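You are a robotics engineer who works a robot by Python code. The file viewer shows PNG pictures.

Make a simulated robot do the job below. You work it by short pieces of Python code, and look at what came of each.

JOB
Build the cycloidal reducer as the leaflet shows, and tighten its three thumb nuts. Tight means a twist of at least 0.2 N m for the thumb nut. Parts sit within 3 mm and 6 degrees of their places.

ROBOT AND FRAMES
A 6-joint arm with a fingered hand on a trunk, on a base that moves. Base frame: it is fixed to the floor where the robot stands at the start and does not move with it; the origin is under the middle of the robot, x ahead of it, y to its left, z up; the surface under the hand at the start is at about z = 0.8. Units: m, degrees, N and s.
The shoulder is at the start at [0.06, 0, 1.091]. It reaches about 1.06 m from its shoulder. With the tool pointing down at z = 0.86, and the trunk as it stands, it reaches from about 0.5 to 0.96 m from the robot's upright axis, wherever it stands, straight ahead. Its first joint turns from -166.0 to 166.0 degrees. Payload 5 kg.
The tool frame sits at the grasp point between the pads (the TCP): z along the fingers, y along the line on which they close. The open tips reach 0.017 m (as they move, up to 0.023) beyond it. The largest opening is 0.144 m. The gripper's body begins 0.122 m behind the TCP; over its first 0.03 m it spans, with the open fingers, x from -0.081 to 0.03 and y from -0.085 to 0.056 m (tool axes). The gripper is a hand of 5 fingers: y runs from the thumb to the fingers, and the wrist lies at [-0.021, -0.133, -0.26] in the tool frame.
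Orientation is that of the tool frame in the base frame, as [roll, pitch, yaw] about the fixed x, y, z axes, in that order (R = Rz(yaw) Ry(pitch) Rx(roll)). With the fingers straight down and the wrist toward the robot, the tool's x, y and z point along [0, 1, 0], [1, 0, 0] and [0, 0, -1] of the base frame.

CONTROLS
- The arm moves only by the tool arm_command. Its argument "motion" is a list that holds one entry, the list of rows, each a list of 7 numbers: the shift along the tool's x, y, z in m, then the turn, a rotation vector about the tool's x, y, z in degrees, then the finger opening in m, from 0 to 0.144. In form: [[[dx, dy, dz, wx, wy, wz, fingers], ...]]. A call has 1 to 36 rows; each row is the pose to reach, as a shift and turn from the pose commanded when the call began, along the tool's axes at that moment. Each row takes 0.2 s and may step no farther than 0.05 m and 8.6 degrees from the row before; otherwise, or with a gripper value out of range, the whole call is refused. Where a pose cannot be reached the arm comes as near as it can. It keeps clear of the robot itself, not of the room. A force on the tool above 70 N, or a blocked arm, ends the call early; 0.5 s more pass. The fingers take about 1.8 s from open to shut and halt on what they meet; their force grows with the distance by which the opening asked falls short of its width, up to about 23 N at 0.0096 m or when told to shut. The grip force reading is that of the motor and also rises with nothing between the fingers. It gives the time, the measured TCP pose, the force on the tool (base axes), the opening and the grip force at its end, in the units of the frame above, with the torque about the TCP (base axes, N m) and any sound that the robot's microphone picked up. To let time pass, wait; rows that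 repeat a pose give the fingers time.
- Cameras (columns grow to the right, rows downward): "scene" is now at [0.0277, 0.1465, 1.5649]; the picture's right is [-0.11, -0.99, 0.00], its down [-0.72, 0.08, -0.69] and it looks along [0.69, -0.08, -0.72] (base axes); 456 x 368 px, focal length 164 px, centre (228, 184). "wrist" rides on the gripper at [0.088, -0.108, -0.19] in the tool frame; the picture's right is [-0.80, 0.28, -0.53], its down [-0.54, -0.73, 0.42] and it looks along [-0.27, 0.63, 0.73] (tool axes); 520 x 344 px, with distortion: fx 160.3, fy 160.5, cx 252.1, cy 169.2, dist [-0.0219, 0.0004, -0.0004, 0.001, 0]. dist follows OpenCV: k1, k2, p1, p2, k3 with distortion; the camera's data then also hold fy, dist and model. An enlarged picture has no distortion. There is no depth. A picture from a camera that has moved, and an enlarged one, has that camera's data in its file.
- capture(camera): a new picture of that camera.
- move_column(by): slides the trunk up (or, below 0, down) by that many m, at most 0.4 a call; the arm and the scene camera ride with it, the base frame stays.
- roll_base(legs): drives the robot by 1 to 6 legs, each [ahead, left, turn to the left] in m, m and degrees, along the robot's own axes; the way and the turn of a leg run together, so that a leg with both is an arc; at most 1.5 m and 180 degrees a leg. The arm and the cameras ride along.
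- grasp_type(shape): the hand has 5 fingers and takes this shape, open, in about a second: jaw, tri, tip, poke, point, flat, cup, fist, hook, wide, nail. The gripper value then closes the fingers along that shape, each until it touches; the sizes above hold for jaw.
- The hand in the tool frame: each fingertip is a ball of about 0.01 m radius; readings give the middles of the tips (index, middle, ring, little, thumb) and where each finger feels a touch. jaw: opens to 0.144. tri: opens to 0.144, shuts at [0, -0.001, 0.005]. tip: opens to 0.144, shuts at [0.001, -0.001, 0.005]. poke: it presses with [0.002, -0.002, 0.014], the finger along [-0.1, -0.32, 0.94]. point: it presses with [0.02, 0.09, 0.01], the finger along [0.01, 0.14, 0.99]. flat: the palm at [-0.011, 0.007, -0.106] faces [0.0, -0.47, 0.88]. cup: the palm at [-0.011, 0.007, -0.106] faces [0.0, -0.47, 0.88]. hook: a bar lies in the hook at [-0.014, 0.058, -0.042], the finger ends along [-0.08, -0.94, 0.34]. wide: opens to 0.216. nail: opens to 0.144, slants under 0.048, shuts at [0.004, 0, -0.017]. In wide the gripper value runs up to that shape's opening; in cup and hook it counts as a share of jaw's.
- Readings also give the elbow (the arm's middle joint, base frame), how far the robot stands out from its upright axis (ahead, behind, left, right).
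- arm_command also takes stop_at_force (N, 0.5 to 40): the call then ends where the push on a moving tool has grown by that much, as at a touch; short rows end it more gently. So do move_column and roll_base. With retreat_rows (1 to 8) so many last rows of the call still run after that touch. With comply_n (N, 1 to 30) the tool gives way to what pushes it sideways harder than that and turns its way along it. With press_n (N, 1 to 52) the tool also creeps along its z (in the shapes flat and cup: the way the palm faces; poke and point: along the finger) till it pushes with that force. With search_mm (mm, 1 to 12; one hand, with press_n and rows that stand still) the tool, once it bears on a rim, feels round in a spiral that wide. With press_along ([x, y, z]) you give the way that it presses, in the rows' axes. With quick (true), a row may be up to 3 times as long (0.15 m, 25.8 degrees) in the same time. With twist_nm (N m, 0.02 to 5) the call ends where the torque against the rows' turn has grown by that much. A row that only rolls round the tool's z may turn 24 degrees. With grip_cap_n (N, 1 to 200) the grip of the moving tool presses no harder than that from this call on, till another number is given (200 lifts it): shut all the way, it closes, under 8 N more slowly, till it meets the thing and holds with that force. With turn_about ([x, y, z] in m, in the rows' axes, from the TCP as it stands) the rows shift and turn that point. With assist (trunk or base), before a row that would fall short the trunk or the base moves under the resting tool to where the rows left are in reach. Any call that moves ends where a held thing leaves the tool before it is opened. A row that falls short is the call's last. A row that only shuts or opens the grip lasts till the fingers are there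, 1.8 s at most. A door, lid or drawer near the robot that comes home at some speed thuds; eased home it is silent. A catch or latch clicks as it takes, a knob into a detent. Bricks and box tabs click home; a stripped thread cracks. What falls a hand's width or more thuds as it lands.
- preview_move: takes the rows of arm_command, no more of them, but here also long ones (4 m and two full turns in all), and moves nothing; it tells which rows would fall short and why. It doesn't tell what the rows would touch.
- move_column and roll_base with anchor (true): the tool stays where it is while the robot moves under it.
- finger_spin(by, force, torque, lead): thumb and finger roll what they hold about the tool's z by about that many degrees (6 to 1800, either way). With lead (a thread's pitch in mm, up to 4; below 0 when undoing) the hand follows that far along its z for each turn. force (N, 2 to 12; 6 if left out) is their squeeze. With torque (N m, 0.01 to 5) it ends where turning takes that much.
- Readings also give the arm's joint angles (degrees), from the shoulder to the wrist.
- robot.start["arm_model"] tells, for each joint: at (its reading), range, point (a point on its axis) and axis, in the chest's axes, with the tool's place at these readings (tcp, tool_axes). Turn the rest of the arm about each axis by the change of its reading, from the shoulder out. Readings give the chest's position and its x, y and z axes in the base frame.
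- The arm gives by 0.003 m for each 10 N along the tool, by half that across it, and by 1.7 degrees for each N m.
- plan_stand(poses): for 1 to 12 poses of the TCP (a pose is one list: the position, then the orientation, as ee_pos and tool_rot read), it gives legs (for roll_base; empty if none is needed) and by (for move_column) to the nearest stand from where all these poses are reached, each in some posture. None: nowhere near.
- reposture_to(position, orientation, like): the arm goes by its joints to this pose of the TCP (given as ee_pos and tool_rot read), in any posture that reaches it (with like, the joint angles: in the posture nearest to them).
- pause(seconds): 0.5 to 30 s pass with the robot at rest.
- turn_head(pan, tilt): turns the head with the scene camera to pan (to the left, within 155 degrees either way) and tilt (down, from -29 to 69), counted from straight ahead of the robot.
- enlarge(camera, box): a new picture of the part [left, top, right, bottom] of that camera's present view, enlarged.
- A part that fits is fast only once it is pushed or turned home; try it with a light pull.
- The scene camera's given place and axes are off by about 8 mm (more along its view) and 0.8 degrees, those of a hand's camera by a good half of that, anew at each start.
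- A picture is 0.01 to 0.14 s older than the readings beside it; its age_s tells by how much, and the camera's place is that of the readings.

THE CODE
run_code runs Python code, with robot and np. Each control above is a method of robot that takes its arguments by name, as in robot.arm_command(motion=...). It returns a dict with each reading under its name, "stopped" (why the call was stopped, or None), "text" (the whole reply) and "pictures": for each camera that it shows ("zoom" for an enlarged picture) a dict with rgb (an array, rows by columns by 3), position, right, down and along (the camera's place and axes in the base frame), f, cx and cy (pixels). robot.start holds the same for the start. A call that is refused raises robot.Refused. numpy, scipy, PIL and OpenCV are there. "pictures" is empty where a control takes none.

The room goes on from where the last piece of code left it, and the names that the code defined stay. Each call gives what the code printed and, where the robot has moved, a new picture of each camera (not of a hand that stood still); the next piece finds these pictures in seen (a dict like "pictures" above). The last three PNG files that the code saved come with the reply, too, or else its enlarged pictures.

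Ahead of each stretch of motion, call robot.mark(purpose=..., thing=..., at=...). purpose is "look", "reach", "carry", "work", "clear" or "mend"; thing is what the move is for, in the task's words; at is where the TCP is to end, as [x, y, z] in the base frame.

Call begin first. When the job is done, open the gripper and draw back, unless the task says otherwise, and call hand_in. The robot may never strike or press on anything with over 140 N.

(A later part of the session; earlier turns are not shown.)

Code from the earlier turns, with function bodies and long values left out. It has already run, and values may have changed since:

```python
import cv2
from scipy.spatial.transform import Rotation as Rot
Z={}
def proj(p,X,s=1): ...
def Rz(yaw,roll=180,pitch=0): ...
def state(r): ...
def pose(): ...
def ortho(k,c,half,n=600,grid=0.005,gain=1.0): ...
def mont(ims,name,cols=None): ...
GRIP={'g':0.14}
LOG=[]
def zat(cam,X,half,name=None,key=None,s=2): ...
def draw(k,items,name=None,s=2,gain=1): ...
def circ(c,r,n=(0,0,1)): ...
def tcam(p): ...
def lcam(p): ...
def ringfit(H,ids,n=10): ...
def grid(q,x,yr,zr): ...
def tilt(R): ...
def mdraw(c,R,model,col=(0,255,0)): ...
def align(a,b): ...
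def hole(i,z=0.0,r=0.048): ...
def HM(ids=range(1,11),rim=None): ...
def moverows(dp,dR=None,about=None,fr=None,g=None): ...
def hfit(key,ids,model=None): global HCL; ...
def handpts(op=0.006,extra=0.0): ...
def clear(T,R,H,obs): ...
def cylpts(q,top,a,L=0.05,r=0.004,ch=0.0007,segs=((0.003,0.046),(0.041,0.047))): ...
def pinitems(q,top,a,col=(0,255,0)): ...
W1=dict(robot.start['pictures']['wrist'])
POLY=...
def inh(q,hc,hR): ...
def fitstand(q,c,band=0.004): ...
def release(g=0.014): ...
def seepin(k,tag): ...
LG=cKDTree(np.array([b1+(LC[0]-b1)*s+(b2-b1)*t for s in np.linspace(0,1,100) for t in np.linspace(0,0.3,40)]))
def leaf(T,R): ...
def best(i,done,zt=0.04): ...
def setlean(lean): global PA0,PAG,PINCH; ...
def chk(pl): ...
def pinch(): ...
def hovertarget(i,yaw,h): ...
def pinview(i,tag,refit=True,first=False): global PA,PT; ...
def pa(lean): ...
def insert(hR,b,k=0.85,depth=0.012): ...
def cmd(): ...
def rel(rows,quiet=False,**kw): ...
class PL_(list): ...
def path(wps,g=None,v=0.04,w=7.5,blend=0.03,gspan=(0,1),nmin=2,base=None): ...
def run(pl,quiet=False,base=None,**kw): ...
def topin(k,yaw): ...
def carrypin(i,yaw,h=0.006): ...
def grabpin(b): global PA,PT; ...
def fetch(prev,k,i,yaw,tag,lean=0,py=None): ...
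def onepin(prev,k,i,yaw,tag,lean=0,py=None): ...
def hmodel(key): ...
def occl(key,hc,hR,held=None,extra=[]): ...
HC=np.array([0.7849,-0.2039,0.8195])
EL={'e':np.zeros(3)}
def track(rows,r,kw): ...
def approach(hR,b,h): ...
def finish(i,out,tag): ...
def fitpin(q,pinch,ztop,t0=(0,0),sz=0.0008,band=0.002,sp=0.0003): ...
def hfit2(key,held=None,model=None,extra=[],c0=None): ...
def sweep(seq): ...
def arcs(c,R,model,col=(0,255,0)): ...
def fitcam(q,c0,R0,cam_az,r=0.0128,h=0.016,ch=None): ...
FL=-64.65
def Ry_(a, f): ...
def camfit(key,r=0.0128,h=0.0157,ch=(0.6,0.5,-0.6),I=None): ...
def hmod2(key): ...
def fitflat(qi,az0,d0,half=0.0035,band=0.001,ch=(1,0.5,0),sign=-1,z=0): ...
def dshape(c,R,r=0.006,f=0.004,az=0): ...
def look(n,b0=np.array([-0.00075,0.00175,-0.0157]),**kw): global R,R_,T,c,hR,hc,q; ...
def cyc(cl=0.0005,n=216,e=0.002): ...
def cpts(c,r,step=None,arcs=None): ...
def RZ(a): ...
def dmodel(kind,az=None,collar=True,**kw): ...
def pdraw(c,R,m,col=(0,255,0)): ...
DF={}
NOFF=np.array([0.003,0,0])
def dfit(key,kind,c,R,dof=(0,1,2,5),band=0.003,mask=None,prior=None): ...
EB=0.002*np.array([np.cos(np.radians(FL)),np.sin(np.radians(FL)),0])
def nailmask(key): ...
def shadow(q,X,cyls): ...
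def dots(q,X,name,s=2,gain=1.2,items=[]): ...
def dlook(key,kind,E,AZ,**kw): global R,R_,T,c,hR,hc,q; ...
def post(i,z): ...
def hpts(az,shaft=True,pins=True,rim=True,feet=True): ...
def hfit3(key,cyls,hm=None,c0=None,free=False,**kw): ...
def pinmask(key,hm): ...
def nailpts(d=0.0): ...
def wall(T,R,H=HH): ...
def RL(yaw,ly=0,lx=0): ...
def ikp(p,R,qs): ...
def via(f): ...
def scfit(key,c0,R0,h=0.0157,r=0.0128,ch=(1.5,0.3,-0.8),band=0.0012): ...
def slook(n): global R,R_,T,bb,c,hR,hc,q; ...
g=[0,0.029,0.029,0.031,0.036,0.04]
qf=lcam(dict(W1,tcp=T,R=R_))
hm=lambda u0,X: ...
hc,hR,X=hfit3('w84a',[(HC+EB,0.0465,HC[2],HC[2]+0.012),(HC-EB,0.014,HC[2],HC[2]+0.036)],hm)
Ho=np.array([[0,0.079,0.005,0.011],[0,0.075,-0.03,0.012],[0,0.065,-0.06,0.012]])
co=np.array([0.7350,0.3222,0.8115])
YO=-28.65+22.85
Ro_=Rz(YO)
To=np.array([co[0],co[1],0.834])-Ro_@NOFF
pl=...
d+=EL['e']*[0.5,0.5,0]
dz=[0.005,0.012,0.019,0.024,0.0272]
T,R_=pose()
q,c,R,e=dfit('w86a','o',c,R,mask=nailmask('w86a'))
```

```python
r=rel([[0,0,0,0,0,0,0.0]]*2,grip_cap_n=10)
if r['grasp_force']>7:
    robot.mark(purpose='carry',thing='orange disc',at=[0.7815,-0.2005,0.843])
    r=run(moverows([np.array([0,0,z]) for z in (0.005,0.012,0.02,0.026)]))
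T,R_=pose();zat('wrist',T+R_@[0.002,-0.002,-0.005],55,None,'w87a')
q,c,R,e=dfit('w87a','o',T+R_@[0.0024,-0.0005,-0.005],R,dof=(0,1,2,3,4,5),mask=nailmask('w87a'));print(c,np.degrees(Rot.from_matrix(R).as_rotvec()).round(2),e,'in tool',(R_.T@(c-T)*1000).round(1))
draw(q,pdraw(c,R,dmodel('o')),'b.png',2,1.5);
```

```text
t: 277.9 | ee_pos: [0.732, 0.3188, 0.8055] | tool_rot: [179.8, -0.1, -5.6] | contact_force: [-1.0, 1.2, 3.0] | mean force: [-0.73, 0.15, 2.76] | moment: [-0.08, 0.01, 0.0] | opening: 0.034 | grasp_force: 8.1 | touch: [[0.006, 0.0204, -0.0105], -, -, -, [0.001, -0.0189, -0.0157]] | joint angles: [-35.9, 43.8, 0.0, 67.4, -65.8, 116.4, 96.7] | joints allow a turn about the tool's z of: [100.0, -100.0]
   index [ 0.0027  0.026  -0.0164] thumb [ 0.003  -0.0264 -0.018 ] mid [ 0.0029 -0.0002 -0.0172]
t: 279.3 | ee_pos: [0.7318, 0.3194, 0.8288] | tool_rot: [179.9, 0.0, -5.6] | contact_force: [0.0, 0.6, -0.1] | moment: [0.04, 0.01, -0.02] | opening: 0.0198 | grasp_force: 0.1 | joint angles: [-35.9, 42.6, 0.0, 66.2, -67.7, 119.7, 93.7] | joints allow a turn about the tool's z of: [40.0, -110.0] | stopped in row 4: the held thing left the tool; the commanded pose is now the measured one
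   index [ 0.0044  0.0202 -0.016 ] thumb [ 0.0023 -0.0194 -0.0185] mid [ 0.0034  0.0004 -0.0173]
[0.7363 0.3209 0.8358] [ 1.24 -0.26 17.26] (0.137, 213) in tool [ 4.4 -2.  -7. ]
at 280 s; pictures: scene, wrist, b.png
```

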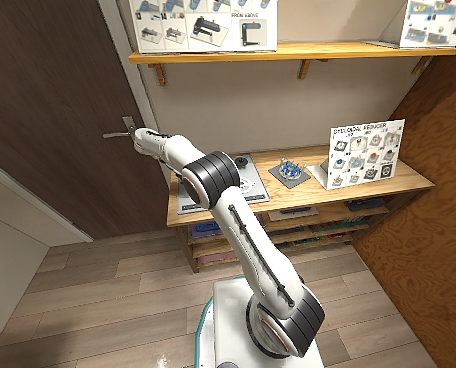

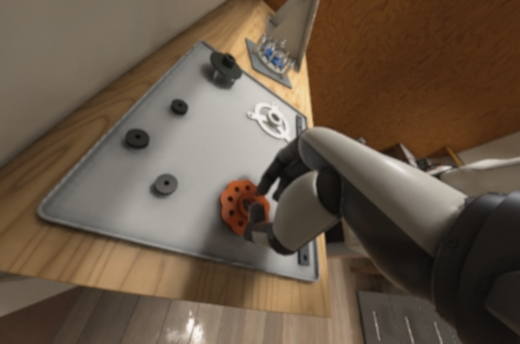

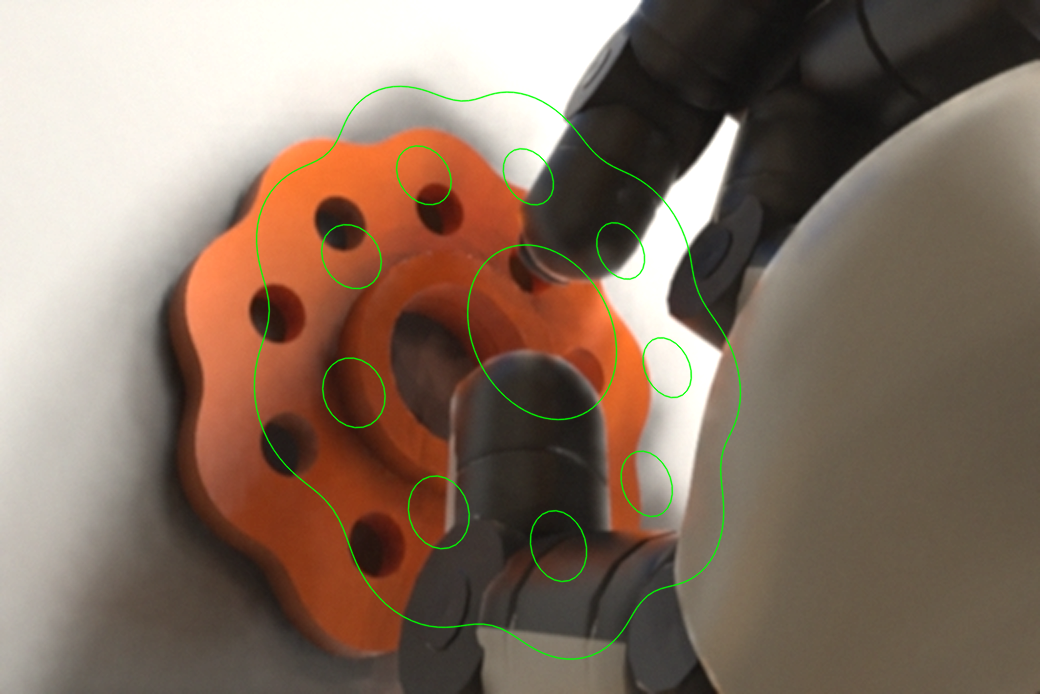

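```python
zat('wrist',co+[0,0,0.005],55,None,'w88a')
q,c,R,e=dfit('w88a','o',np.array([0.7337,0.3183,0.8112]),RZ(18.4),mask=nailmask('w88a'));print(c,np.degrees(Rot.from_matrix(R).as_rotvec()).round(2),e,'in tool',(R_.T@(c-T)*1000).round(1))
draw(q,pdraw(c,R,dmodel('o')),'b.png',2,1.5);print(LOG[-1])
```

```text
[0.7338 0.3192 0.8103] [ 0.    0.   19.95] (0.091, 217) in tool [ 2.  -0.1 18.5]
t: 279.3
ee_pos: [0.7318, 0.3194, 0.8288]
tool_rot: [179.9, 0.0, -5.6]
contact_force: [0.0, 0.6, -0.1]
moment: [0.04, 0.01, -0.02]
opening: 0.0198
grasp_force: 0.1
shape: nail
fingertips: [[0.0044, 0.0202, -0.016], [-0.0124, -0.0066, -0.0671], [-0.0354, -0.0096, -0.079], [-0.0521, -0.0119, -0.0878], [0.0023, -0.0194, -0.0185]]
joint angles: [-35.9, 42.6, 0.0, 66.2, -67.7, 119.7, 93.7]
elbow: [0.3967, 0.217, 1.1871]
joints allow a turn about the tool's z of: [40.0, -110.0]
trunk travel left (down, up): [-0.36, 0.23]
robot x, y, heading: [0.1216, 0.0624, 0.0]
stands out: [0.729, 0.319, 0.449, 0.319]
chest position: [0.1224, 0.0616, 0.9507]
chest axes: [[1.0, 0.0, -0.0013], [0.0, 1.0, -0.0015], [0.0013, 0.0015, 1.0]]
head pan, tilt: [-6.6, 46.2]
stopped in row 4: the held thing left the tool; the commanded pose is now the measured one
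at 280 s; pictures: b.png
```

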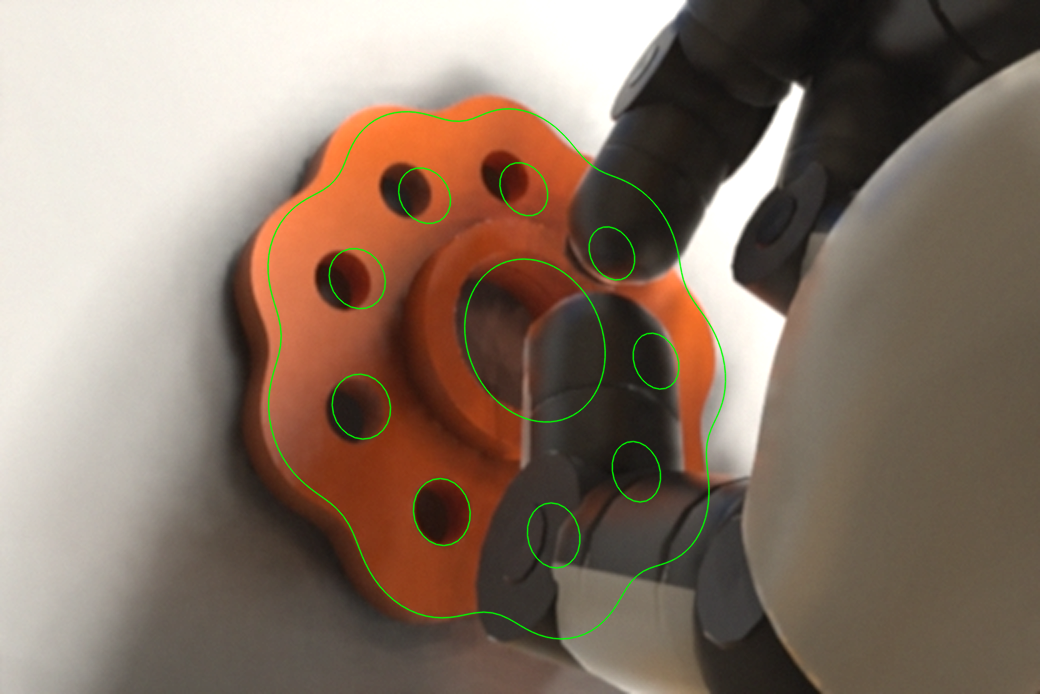

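```python
def dsearch(key,kind,c0,angs,mask=None):
    out=[]
    for a in angs:
        q,c,R,e=dfit(key,kind,c0,RZ(a),mask=mask);out.append((e[0]/e[1],q,c,R,e))
    return min(out,key=lambda x:x[0])[1:]
q,c,R,e=dsearch('w88a','o',np.array([0.7345,0.3185,0.8112]),range(10,32,3));print(c,np.degrees(Rot.from_matrix(R).as_rotvec()).round(2),e,'in tool',(R_.T@(c-T)*1000).round(1))
draw(q,pdraw(c,R,dmodel('o')),'b.png',2,1.5);
```

```text
[0.7365 0.3191 0.8114] [ 0.    0.   23.97] (0.041, 439) in tool [ 4.7 -0.2 17.4]
at 280 s; pictures: b.png
```

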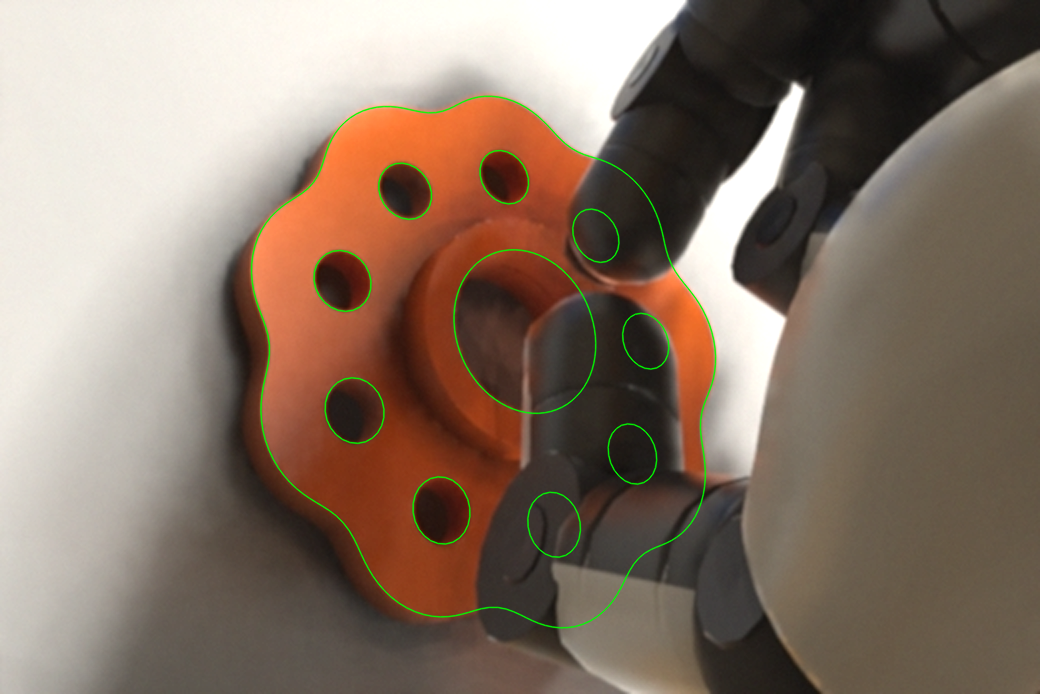

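```python
robot.mark(purpose='mend',thing='orange disc',at=[0.7337,0.3192,0.807])
dR=RZ(5.5);Rn=dR@R_;Tn=c-Rn@np.array([0.0028,-0.0005,0]);d=Tn-T;d[2]=0;print(d)
dz=[0.0,0.001,0.002,0.006,0.012,0.017,0.0205]
pl=moverows([d*min(1,(i+1)/3)-[0,0,z] for i,z in enumerate(dz)],dR,T,fr=[0.35,0.7,1],g=[0.016,0.03,0.04,0.04,0.04,0.04,0.04])
r=run(pl[:3]+[(pl[2][0],pl[2][1],0.04)]+pl[3:],stop_at_force=2.5)
T,R_=pose();zat('wrist',c+[0,0,0.005],55,'a.png','w89a');q,c,R,e=dfit('w89a','o',c,R,mask=nailmask('w89a'));print(c,np.degrees(Rot.from_matrix(R).as_rotvec()).round(2),e,'in tool',(R_.T@(c-T)*1000).round(1))
```

```text
[ 0.0019 -0.0008  0.    ]
t: 282.0 | ee_pos: [0.7347, 0.3185, 0.8091] | tool_rot: [-179.8, -0.1, -0.2] | contact_force: [-1.9, -0.1, 0.2] | moment: [-0.01, 0.01, -0.02] | opening: 0.0357 | grasp_force: 0.0 | joint angles: [-36.3, 41.6, 0.0, 70.7, -65.2, 111.5, 95.6] | joints allow a turn about the tool's z of: [50.0, -100.0]
   index [ 0.0028  0.0296 -0.0156] thumb [ 0.002  -0.0315 -0.0185] mid [ 0.0024 -0.0009 -0.017 ]
[0.7372 0.3192 0.8123] [ 0.    0.   23.93] (0.05, 338) in tool [ 2.5 -0.7 -3.2]
at 282 s; pictures: scene, wrist, a.png
```

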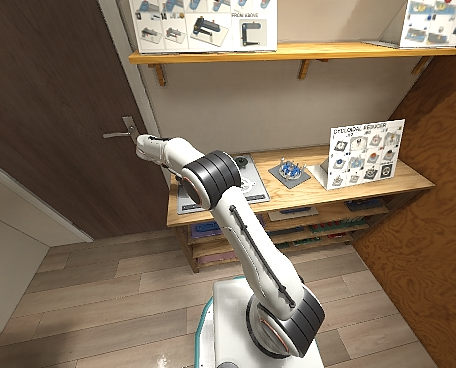

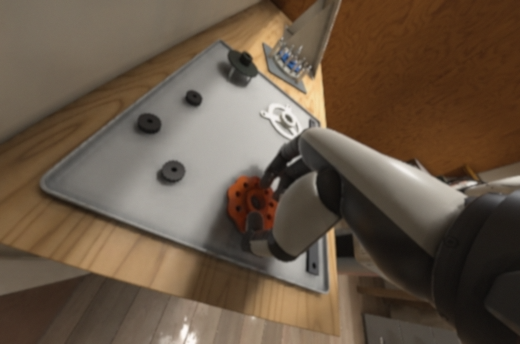

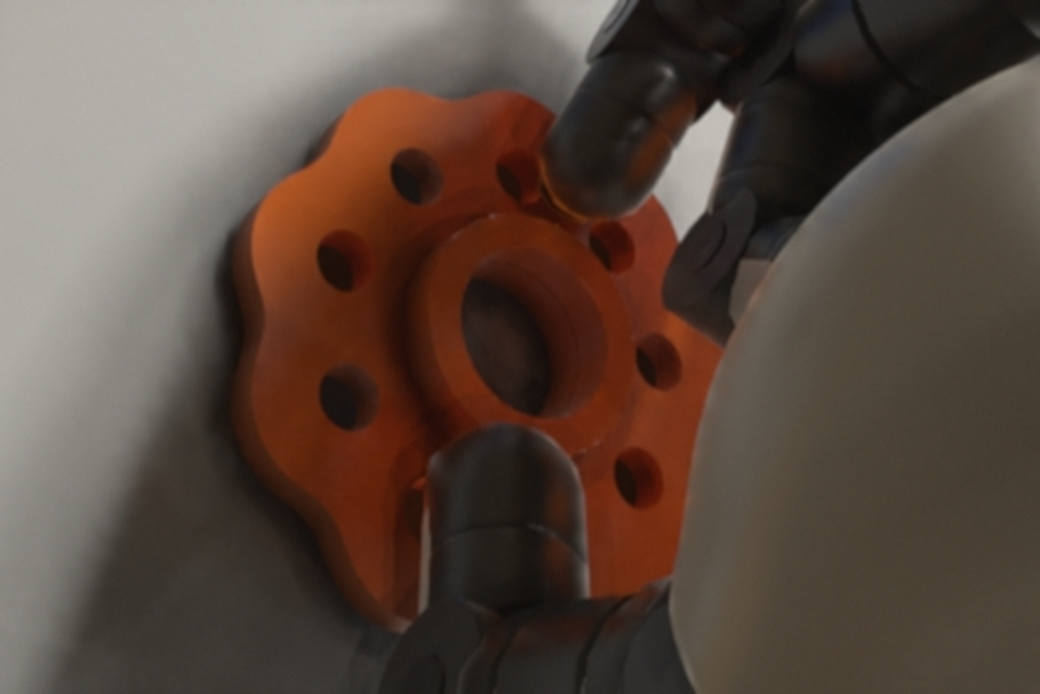

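```python
r=rel([[0,0,0.0008,0,0,0,0.04]]*1,press_n=2)
r=rel([[0,0,0,0,0,0,0.0]]*2,press_n=2,grip_cap_n=10)
T,R_=pose();zat('wrist',c+[0,0,0.005],55,'a.png','w90a');q,c,R,e=dfit('w90a','o',c,R,mask=nailmask('w90a'),dof=(0,1,2,3,4,5));print(c,np.degrees(Rot.from_matrix(R).as_rotvec()).round(2),e,'in tool',(R_.T@(c-T)*1000).round(1))
```

```text
t: 282.6 | ee_pos: [0.7344, 0.3195, 0.8066] | tool_rot: [-179.8, -0.1, -0.2] | contact_force: [0.8, 0.0, 0.4] | moment: [-0.04, 0.03, -0.01] | opening: 0.0361 | grasp_force: 0.2 | touch: [[0.005, 0.0249, -0.0048], -, -, -, -] | joint angles: [-36.3, 41.7, 0.0, 70.7, -65.2, 111.4, 95.8] | joints allow a turn about the tool's z of: [60.0, -100.0]
   index [ 0.0023  0.0298 -0.0156] thumb [ 0.002  -0.0315 -0.0185] mid [ 0.0022 -0.0009 -0.017 ]
t: 283.8 | ee_pos: [0.7342, 0.3197, 0.8065] | tool_rot: [-179.8, 0.0, -0.2] | contact_force: [-0.7, 0.3, 0.5] | mean force: [-0.27, 0.08, 0.65] | moment: [-0.03, 0.0, -0.02] | opening: 0.0321 | grasp_force: 5.1 | touch: [[0.0043, 0.0188, -0.0125], -, -, -, [0.0009, -0.019, -0.0124]] | joint angles: [-36.3, 41.7, 0.0, 70.7, -65.1, 111.4, 95.8] | joints allow a turn about the tool's z of: [60.0, -100.0]
   index [ 0.0033  0.0263 -0.0166] thumb [ 0.003  -0.0265 -0.0178] mid [ 0.0032 -0.0001 -0.0172]
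[0.737  0.3199 0.8117] [ 0.39 -0.23 24.75] (0.049, 302) in tool [ 2.8 -0.2 -5.2]
at 284 s; pictures: scene, wrist, a.png
```

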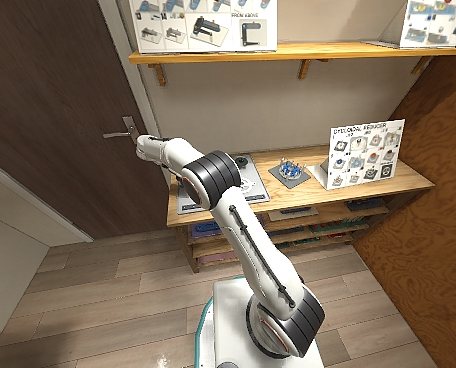

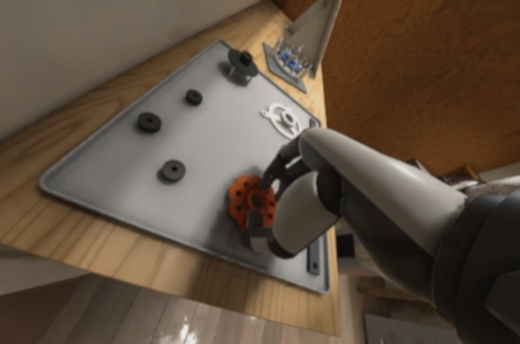

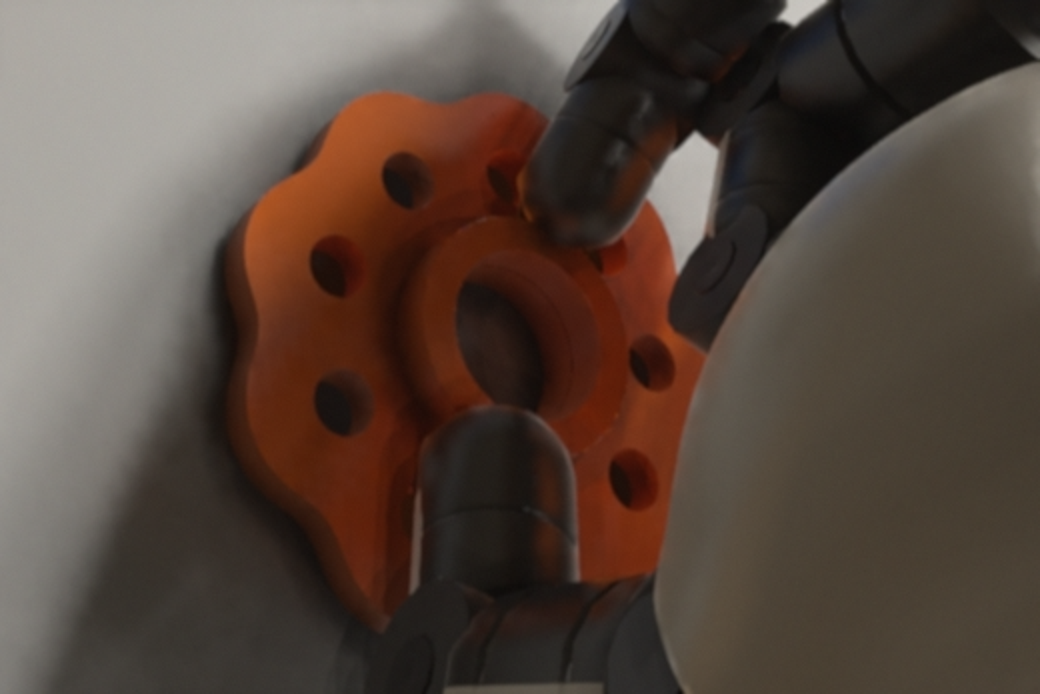

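```python
r=rel([[0,0,0,0,0,0,0.0]]*4,press_n=3,grip_cap_n=11)
T,R_=pose();zat('wrist',c+[0,0,0.005],55,None,'w91a');q,c,R,e=dfit('w91a','o',c,R,mask=nailmask('w91a'),dof=(0,1,2,3,4,5));print(c,np.degrees(Rot.from_matrix(R).as_rotvec()).round(2),e,'in tool',(R_.T@(c-T)*1000).round(1))
zat('wrist',T+R_@[0.003,0.0,-0.012],26,'a.png','w91b');
```

```text
t: 284.8 | ee_pos: [0.7343, 0.3184, 0.807] | tool_rot: [-179.8, -0.1, -0.2] | contact_force: [0.3, 0.6, 3.4] | mean force: [-0.01, 0.36, 2.75] | moment: [-0.03, -0.01, 0.03] | opening: 0.0325 | grasp_force: 5.0 | touch: [[0.0053, 0.0184, -0.0128], -, -, -, [0.002, -0.0197, -0.0144]] | joint angles: [-36.3, 41.7, 0.0, 70.7, -65.1, 111.2, 95.9] | joints allow a turn about the tool's z of: [60.0, -100.0]
   index [ 0.0033  0.0263 -0.0166] thumb [ 0.003  -0.0265 -0.0178] mid [ 0.0032 -0.0001 -0.0172]
[0.7372 0.3187 0.8128] [ 0.33 -0.31 24.74] (0.044, 296) in tool [ 2.9 -0.4 -5.8]
at 285 s; pictures: scene, wrist, a.png
```

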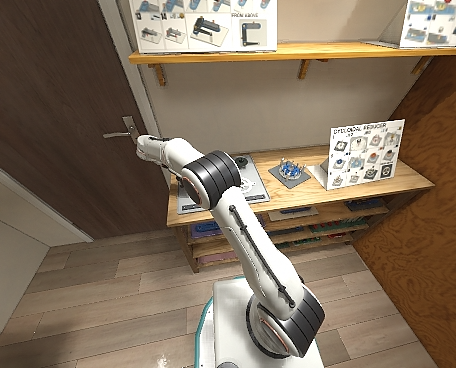

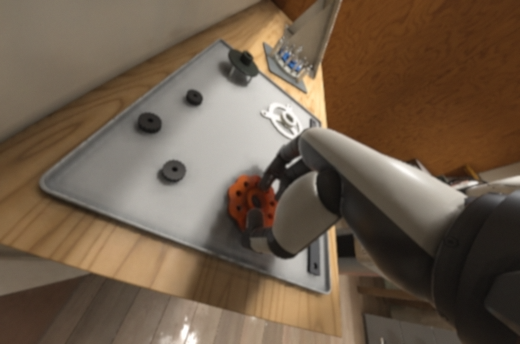

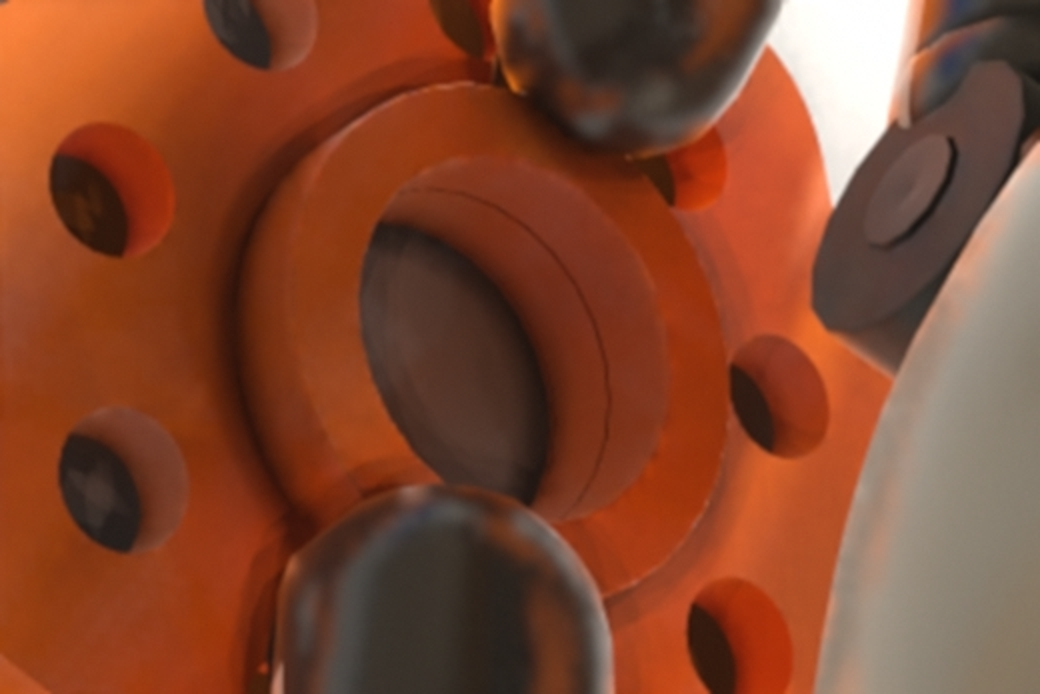

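```python
robot.mark(purpose='carry',thing='orange disc',at=[0.7815,-0.2005,0.843])
r=run(moverows([np.array([0,0,z]) for z in (0.001,0.002,0.0035,0.005,0.006)]))
T,R_=pose();zat('wrist',T+R_@[0.002,-0.002,-0.005],55,None,'w92a')
q,c,R,e=dfit('w92a','o',T+R_@[0.0029,-0.0004,-0.005],R,dof=(0,1,2,3,4,5),mask=nailmask('w92a'));print(c,np.degrees(Rot.from_matrix(R).as_rotvec()).round(2),e,'in tool',(R_.T@(c-T)*1000).round(1))
draw(q,pdraw(c,R,dmodel('o')),'b.png',2,1.5);
```

```text
t: 286.3 | ee_pos: [0.7344, 0.3175, 0.8108] | tool_rot: [-179.8, 0.0, -0.2] | contact_force: [0.5, 0.6, -1.2] | moment: [0.03, 0.0, -0.02] | opening: 0.0317 | grasp_force: 5.6 | touch: [[0.0036, 0.0184, -0.0134], -, -, -, [0.0004, -0.019, -0.008]] | joint angles: [-36.2, 41.4, 0.0, 70.6, -65.4, 111.8, 95.3] | joints allow a turn about the tool's z of: [50.0, -100.0]
   index [ 0.003   0.0249 -0.0168] thumb [ 0.0018 -0.027  -0.0181] mid [ 0.0024 -0.0011 -0.0175]
[0.7371 0.3173 0.815 ] [-3.79  0.94 26.93] (0.056, 321) in tool [ 2.7  0.2 -4.2]
at 286 s; pictures: scene, wrist, b.png
```

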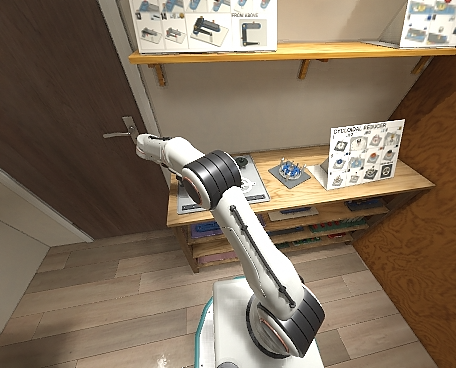

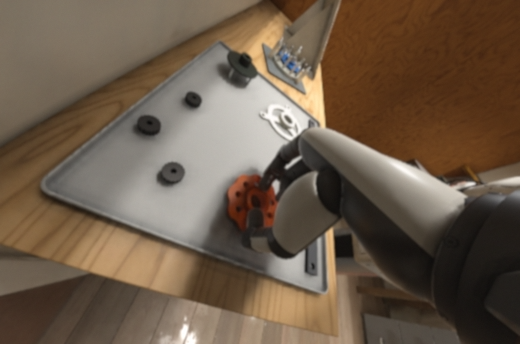

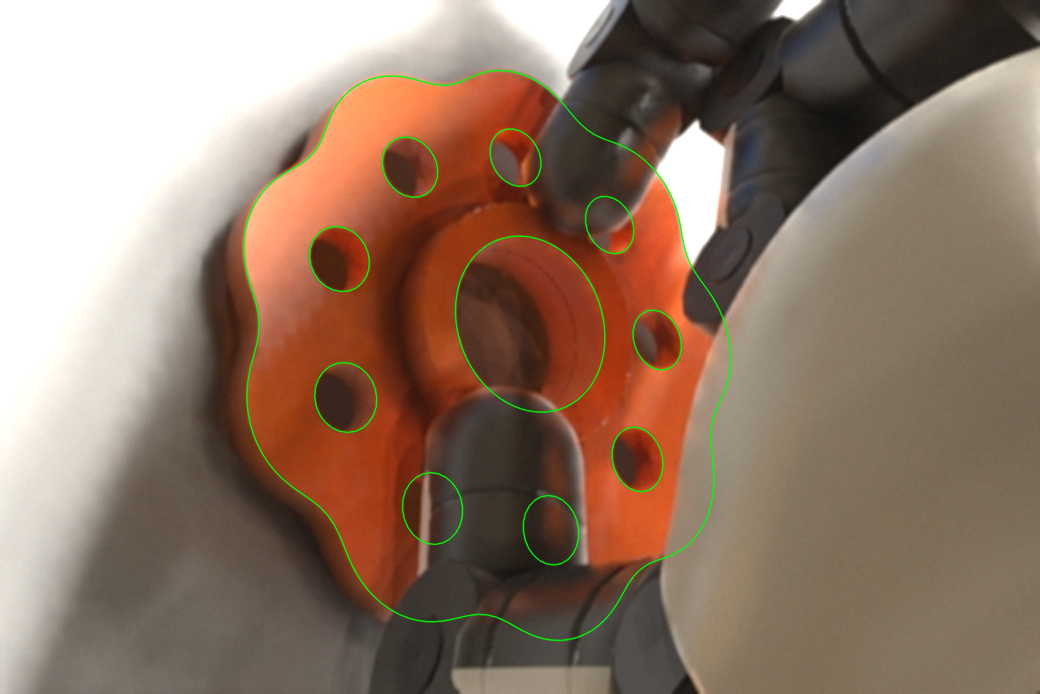

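```python
r=run(moverows([np.array([0,0,z]) for z in (0.002,0.005,0.008,0.011,0.013)]))
T,R_=pose();zat('wrist',T+R_@[0.002,-0.002,-0.005],55,None,'w93a')
q,c,R,e=dfit('w93a','o',T+R_@[0.0027,0.0002,-0.0042],R,dof=(0,1,2,3,4,5),mask=nailmask('w93a'),band=0.0015);print(c,np.degrees(Rot.from_matrix(R).as_rotvec()).round(2),e,'in tool',(R_.T@(c-T)*1000).round(1))
draw(q,pdraw(c,R,dmodel('o')),'b.png',2,1.5);
```

```text
t: 287.8 | ee_pos: [0.7349, 0.3182, 0.8246] | tool_rot: [-179.8, -0.1, -0.2] | contact_force: [1.3, -0.4, 0.4] | moment: [0.04, 0.02, 0.02] | opening: 0.0311 | grasp_force: 5.4 | touch: [[0.0042, 0.019, -0.0127], -, -, -, [-0.0002, -0.0192, -0.0083]] | joint angles: [-36.2, 40.7, 0.0, 69.7, -66.4, 113.8, 93.5] | joints allow a turn about the tool's z of: [50.0, -100.0]
   index [ 0.0032  0.0257 -0.0157] thumb [ 0.0018 -0.027  -0.0181] mid [ 0.0025 -0.0006 -0.0169]
[0.7371 0.3178 0.8285] [-2.85  1.2  27.13] (0.054, 323) in tool [ 2.2  0.4 -3.9]
at 288 s; pictures: scene, wrist, b.png
```

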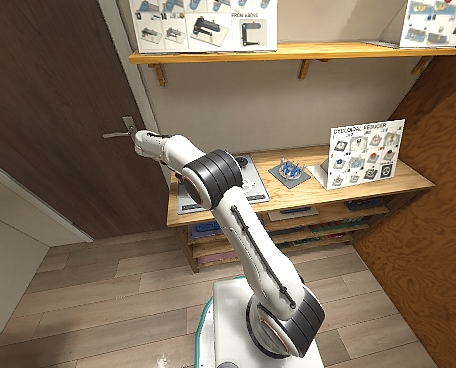

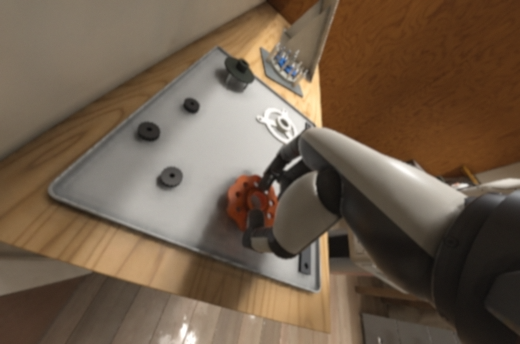

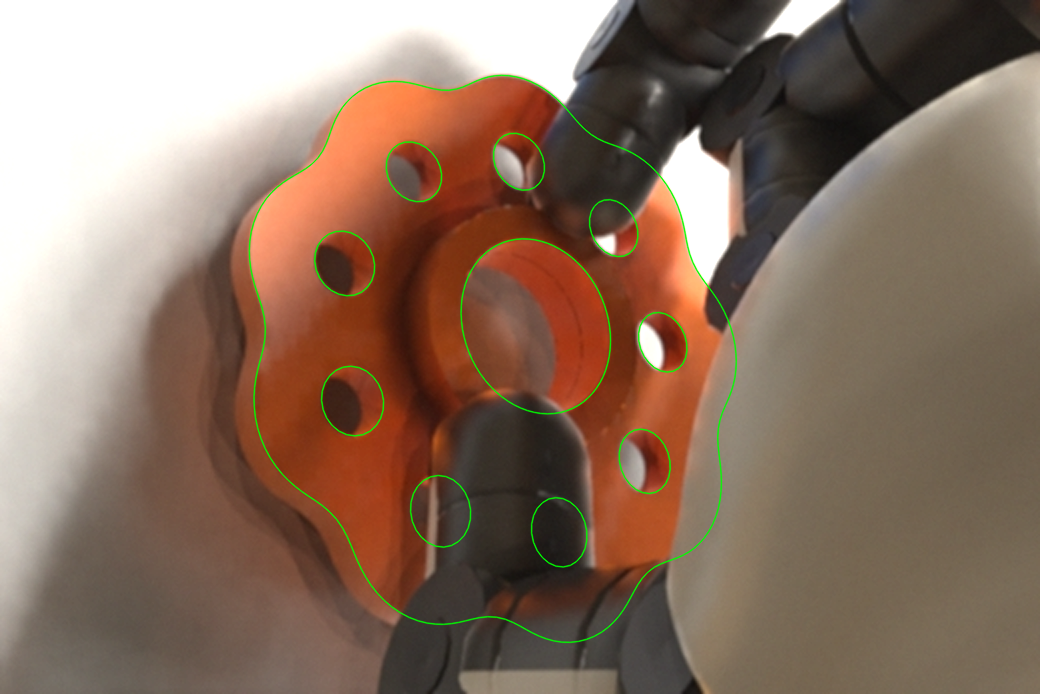

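```python
DI=dict(c=R_.T@(c-T),R=R_.T@R)
Rt=RZ(35.35-40)@DI['R'].T;print(Rot.from_matrix(Rt).as_euler('xyz',degrees=True))
Rm=RZ(14)@Rt
pl=path([(np.array([0.768,0.195,0.842]),Rm)],v=0.02,w=4);chk(pl)
r=run(pl)
T,R_=pose();zat('wrist',T+R_@[0.002,-0.002,-0.005],55,None,'w94a')
q,c,R,e=dfit('w94a','o',T+R_@DI['c'],R_@DI['R'],dof=(0,1,2,3,4,5),mask=nailmask('w94a'),band=0.0015);print(c,np.degrees(Rot.from_matrix(R).as_rotvec()).round(2),e,'in tool',(R_.T@(c-T)*1000).round(1),'moved',np.degrees(Rot.from_matrix(R_.T@R@DI['R'].T).as_rotvec()).round(2))
zat('wrist',[0.872,0.056,0.835],38,'a.png','w94h');zat('wrist',[0.724,0.077,0.81],60,'b.png','w94c');
```

```text
[-176.7742   -0.5831  -32.0027]
n 8 end [-23.  38.  70. -64. 115.  96.   0.] j4max 71.0 j6min 114.0 step 2.0 leaflet 454
   landed off by [ 1.2  0.6 -0.2] [-0.38  0.21 -0.1 ]
t: 289.8 | ee_pos: [0.7692, 0.1956, 0.8418] | tool_rot: [-177.2, -0.5, -18.1] | contact_force: [-0.4, -0.3, -0.4] | moment: [0.02, 0.03, -0.01] | opening: 0.031 | grasp_force: 5.1 | touch: [[0.0042, 0.0188, -0.013], -, -, -, [0.0, -0.0192, -0.0081]] | joint angles: [-23.0, 38.6, 0.0, 70.0, -64.0, 116.0, 95.7] | joints allow a turn about the tool's z of: [100.0, -100.0]
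   index [ 0.0032  0.0257 -0.0157] thumb [ 0.0034 -0.0275 -0.0187] mid [ 0.0033 -0.0009 -0.0172]
[0.7714 0.1938 0.8446] [-1.11  0.02  7.58] (0.054, 326) in tool [ 2.7  0.9 -2.8] moved [-0.62  0.58  1.63]
at 290 s; pictures: scene, wrist, a.png, b.png
```

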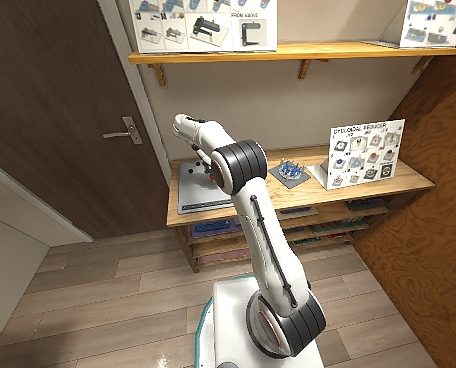

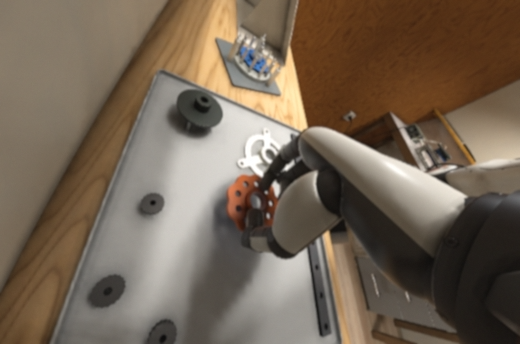

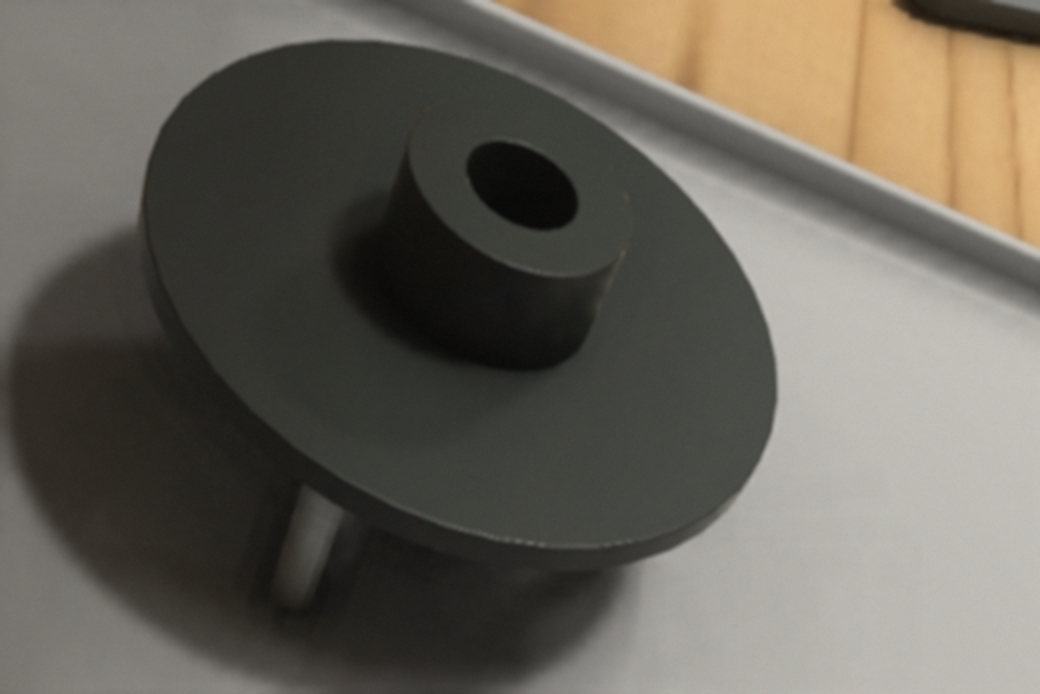

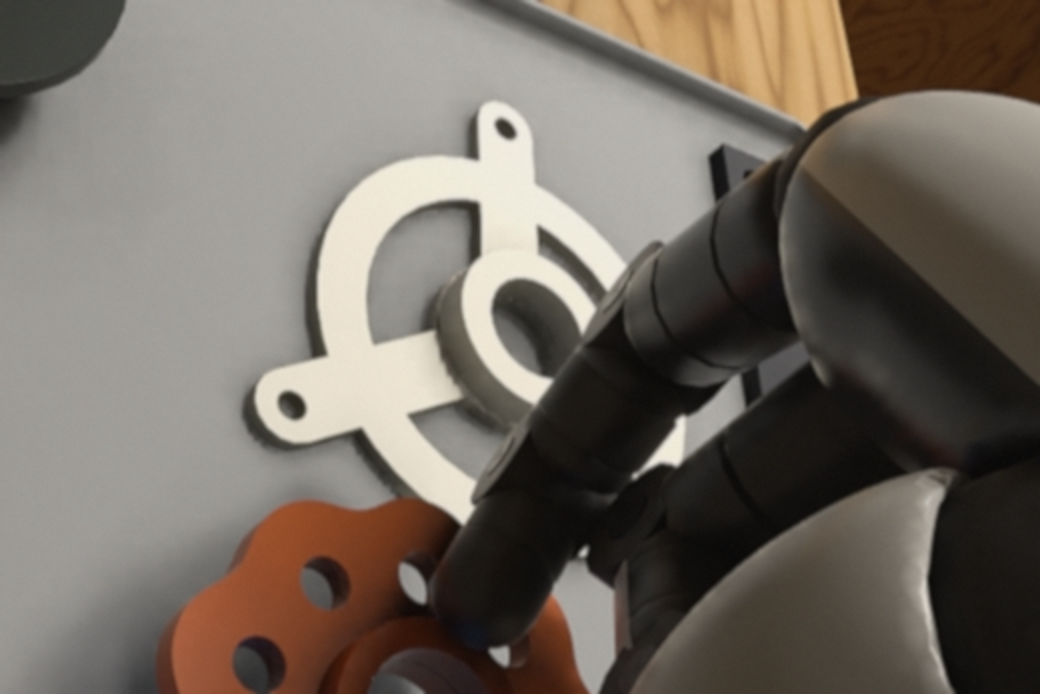

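```python
ims=[]
for k in ('w91a','w92a','w93a','w94a'):
    Tk,Rk=Z[k]['tcp'],Z[k]['R'];qq=lcam(k);hm=nailmask(k)
    m=dmodel('o',hr=0.00488,cl=0.00045,rb=0.0134,hcol=0.0079)
    _,c_,R2,e=dfit(k,'o',Tk+Rk@DI['c'],Rk@DI['R'],dof=(0,1,2,3,4,5),mask=hm,band=0.002)
    out=[]
    for chn in ((1.5,0,-1),(1,1,1),(1,0,0)):
        c3,R3,e,sd=fitpts(qq,c_,R2,m,band=0.0006,it=4,mask=hm,ch=chn);out.append((Rk.T@(c3-Tk)*1000).round(2))
    print(k,out,np.degrees(Rot.from_matrix(Rk.T@R3@DI['R'].T).as_rotvec()).round(2),(sd[:3]*1000).round(2))
    qt=tcam(Z[k]);ims.append(ortho(qt,(0.003,0,-0.012),0.033,660,0.005,1.6))
mont(ims[2:],'a.png')
```

```text
w91a [array([ 2.83, -0.28, -5.61]), array([ 2.91, -0.38, -5.8 ]), array([ 2.89, -0.36, -5.76])] [3.26 0.83 2.38] [0.04 0.07 0.11]
w92a [array([ 2.67,  0.21, -4.17]), array([ 2.66,  0.21, -4.15]), array([ 2.73,  0.15, -4.3 ])] [-1.1   0.75  0.06] [0.05 0.08 0.12]
w93a [array([ 2.32,  0.23, -4.12]), array([ 2.25,  0.33, -3.97]), array([ 2.43,  0.09, -4.39])] [ 0.11  0.23 -0.04] [0.06 0.09 0.13]
w94a [array([ 2.9 ,  0.51, -3.52]), array([ 2.67,  0.91, -2.81]), array([ 2.9 ,  0.52, -3.48])] [-0.32  0.68  1.64] [0.11 0.1  0.23]
at 290 s; pictures: a.png
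```

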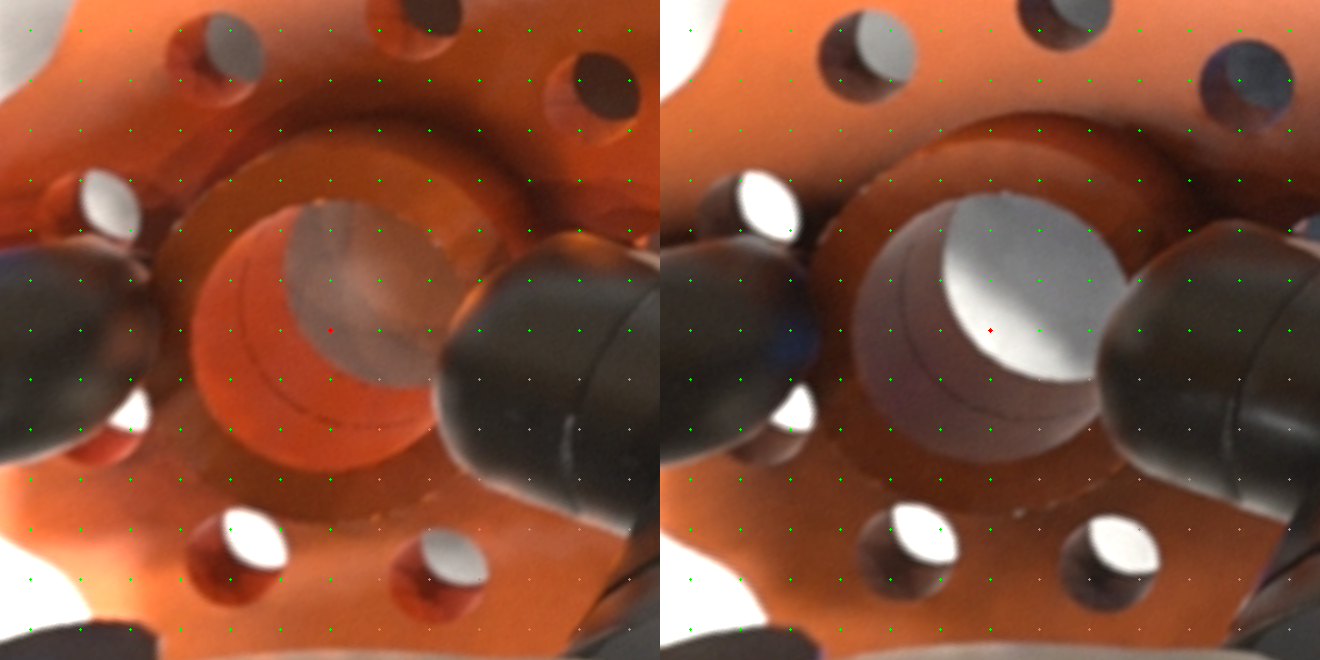

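```python
DI=dict(c=np.array([0.0029,0.0004,-0.0037]),R=Rk.T@R3)
Rt=RZ(35.35-40)@DI['R'].T;Tt=HC-EB+[0,0,0.0555]-Rt@DI['c'];print(Tt,Rot.from_matrix(Rt).as_euler('xyz',degrees=True))
p0,Rc0=cmd()
pl=path([(np.array([0.772,0.13,0.888]),RZ(-3)@Rc0),(np.array([0.778,-0.03,0.898]),RZ(4)@Rt),(np.array([Tt[0],Tt[1]+0.004,0.897]),Rt),(Tt,Rt)],v=0.024,blend=0.015)
chk(pl);print([tuple(map(float,p.round(3))) for p,R,g in pl[-6:]])
robot.mark(purpose='carry',thing='orange disc',at=[float(a) for a in Tt-[0,0,0.027]])
r=run(pl)
T,R_=pose();zat('wrist',T+[0,0,-0.015],70,None,'w95a');dlook('w95a','o',-EB,-4.65)
```

```text
[ 0.7819 -0.2001  0.8713] [-176.4638    0.0003  -30.3251]
n 20 end [ 13.  38.  66. -65. 105.  79.   0.] j4max 73.0 j6min 105.0 step 3.0 leaflet 57
[(0.78, -0.123, 0.897), (0.781, -0.146, 0.897), (0.781, -0.169, 0.897), (0.782, -0.192, 0.895), (0.782, -0.199, 0.879), (0.782, -0.2, 0.871)]
   landed off by [-0.6  0.6 -0.4] [-0.25  0.03  0.02]
t: 295.0 | ee_pos: [0.7813, -0.1995, 0.8709] | tool_rot: [-176.7, -0.1, -30.3] | contact_force: [-0.8, 0.7, -0.8] | moment: [-0.02, 0.01, 0.01] | opening: 0.0303 | grasp_force: 4.8 | touch: [[0.0046, 0.0191, -0.0127], -, -, -, [0.0012, -0.0185, -0.0073]] | joint angles: [12.9, 38.3, 0.0, 66.3, -65.3, 105.5, 79.1] | joints allow a turn about the tool's z of: [30.0, -80.0]
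   index [ 0.0032  0.0257 -0.0157] thumb [ 0.0034 -0.0275 -0.0187] mid [ 0.0033 -0.0009 -0.0172]
housing [ 0.7849 -0.2052  0.8198] [0.   0.   0.06] (0.106, 217) sd [0.06 0.05 0.15]
disc in tool [ 3.2  0.  -3.4] (0.07, 321) offset [-0.08  2.12 46.58] tilt [-0.37 -1.14] turn 0.22
at 295 s; pictures: scene, wrist, b.png
```

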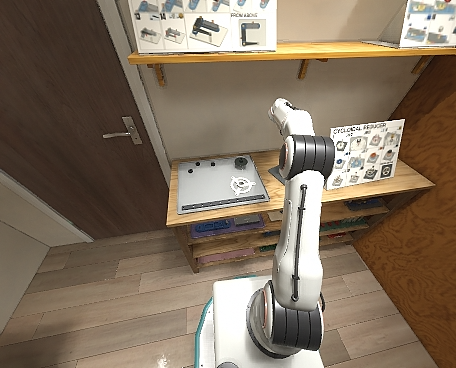

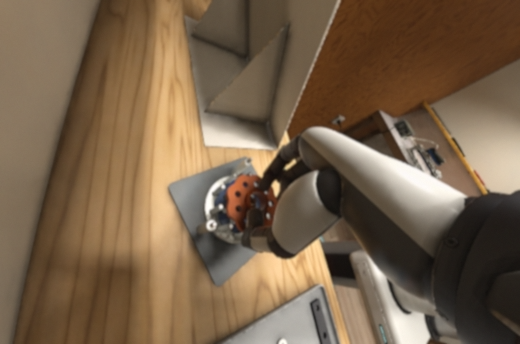

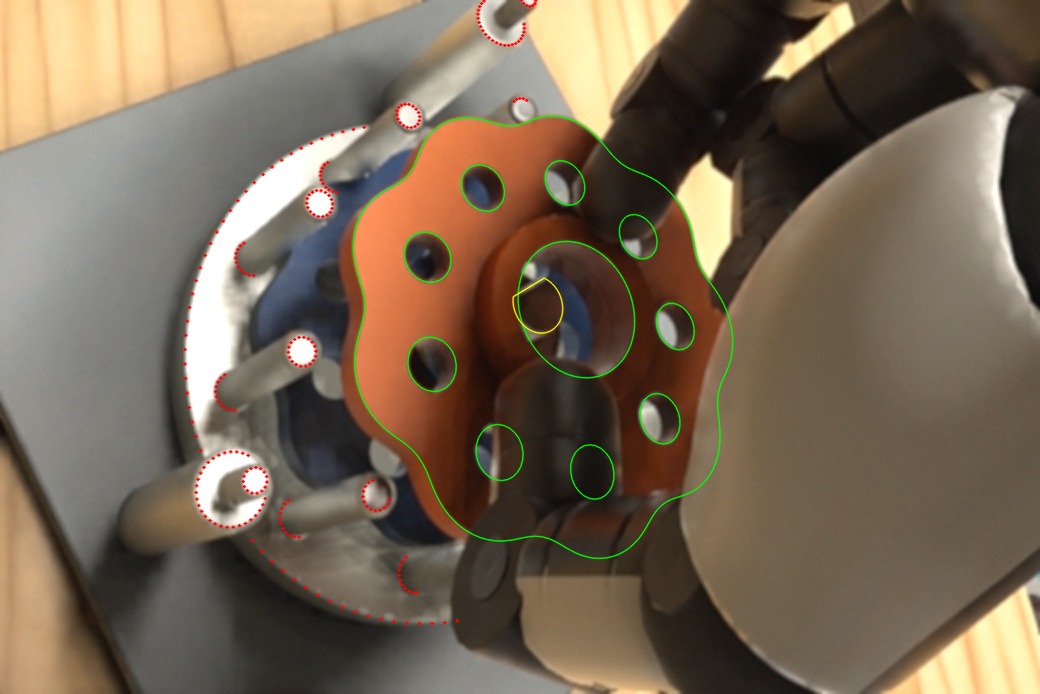

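```python
d=np.array([-0.0002,-0.0018,0])
robot.mark(purpose='work',thing='orange disc',at=[0.7815,-0.2015,0.844])
dz=[0.001,0.0028,0.0045,0.006,0.008,0.011]
r=run(moverows([d*min(1,(i+1)/1.5)-[0,0,z] for i,z in enumerate(dz)],align(R[:,2],[0,0,1]),c,fr=[0.5,1]),stop_at_force=2)
T,R_=pose();zat('wrist',T+[0,0,-0.012],70,None,'w96a');dlook('w96a','o',-EB,-4.65)
```

```text
t: 296.6 | ee_pos: [0.7824, -0.2027, 0.8617] | tool_rot: [-177.6, -0.3, -30.4] | contact_force: [0.7, 0.0, 1.1] | moment: [-0.01, 0.01, -0.02] | opening: 0.0303 | grasp_force: 5.1 | touch: [[0.0042, 0.0189, -0.0122], -, -, -, [0.0021, -0.0194, -0.0069]] | joint angles: [12.8, 38.7, 0.0, 67.3, -65.6, 104.1, 80.9] | joints allow a turn about the tool's z of: [40.0, -80.0]
   index [ 0.0032  0.0257 -0.0157] thumb [ 0.0034 -0.0275 -0.0187] mid [ 0.0033 -0.0009 -0.0172]
housing [ 0.7862 -0.2056  0.8205] [ 0.    0.   -0.06] (0.11, 220) sd [0.06 0.05 0.15]
disc in tool [ 3.2  0.1 -3.1] (0.07, 317) offset [-0.37 -0.71 36.34] tilt [-0.51  0.19] turn 0.21
at 297 s; pictures: scene, wrist, b.png
```

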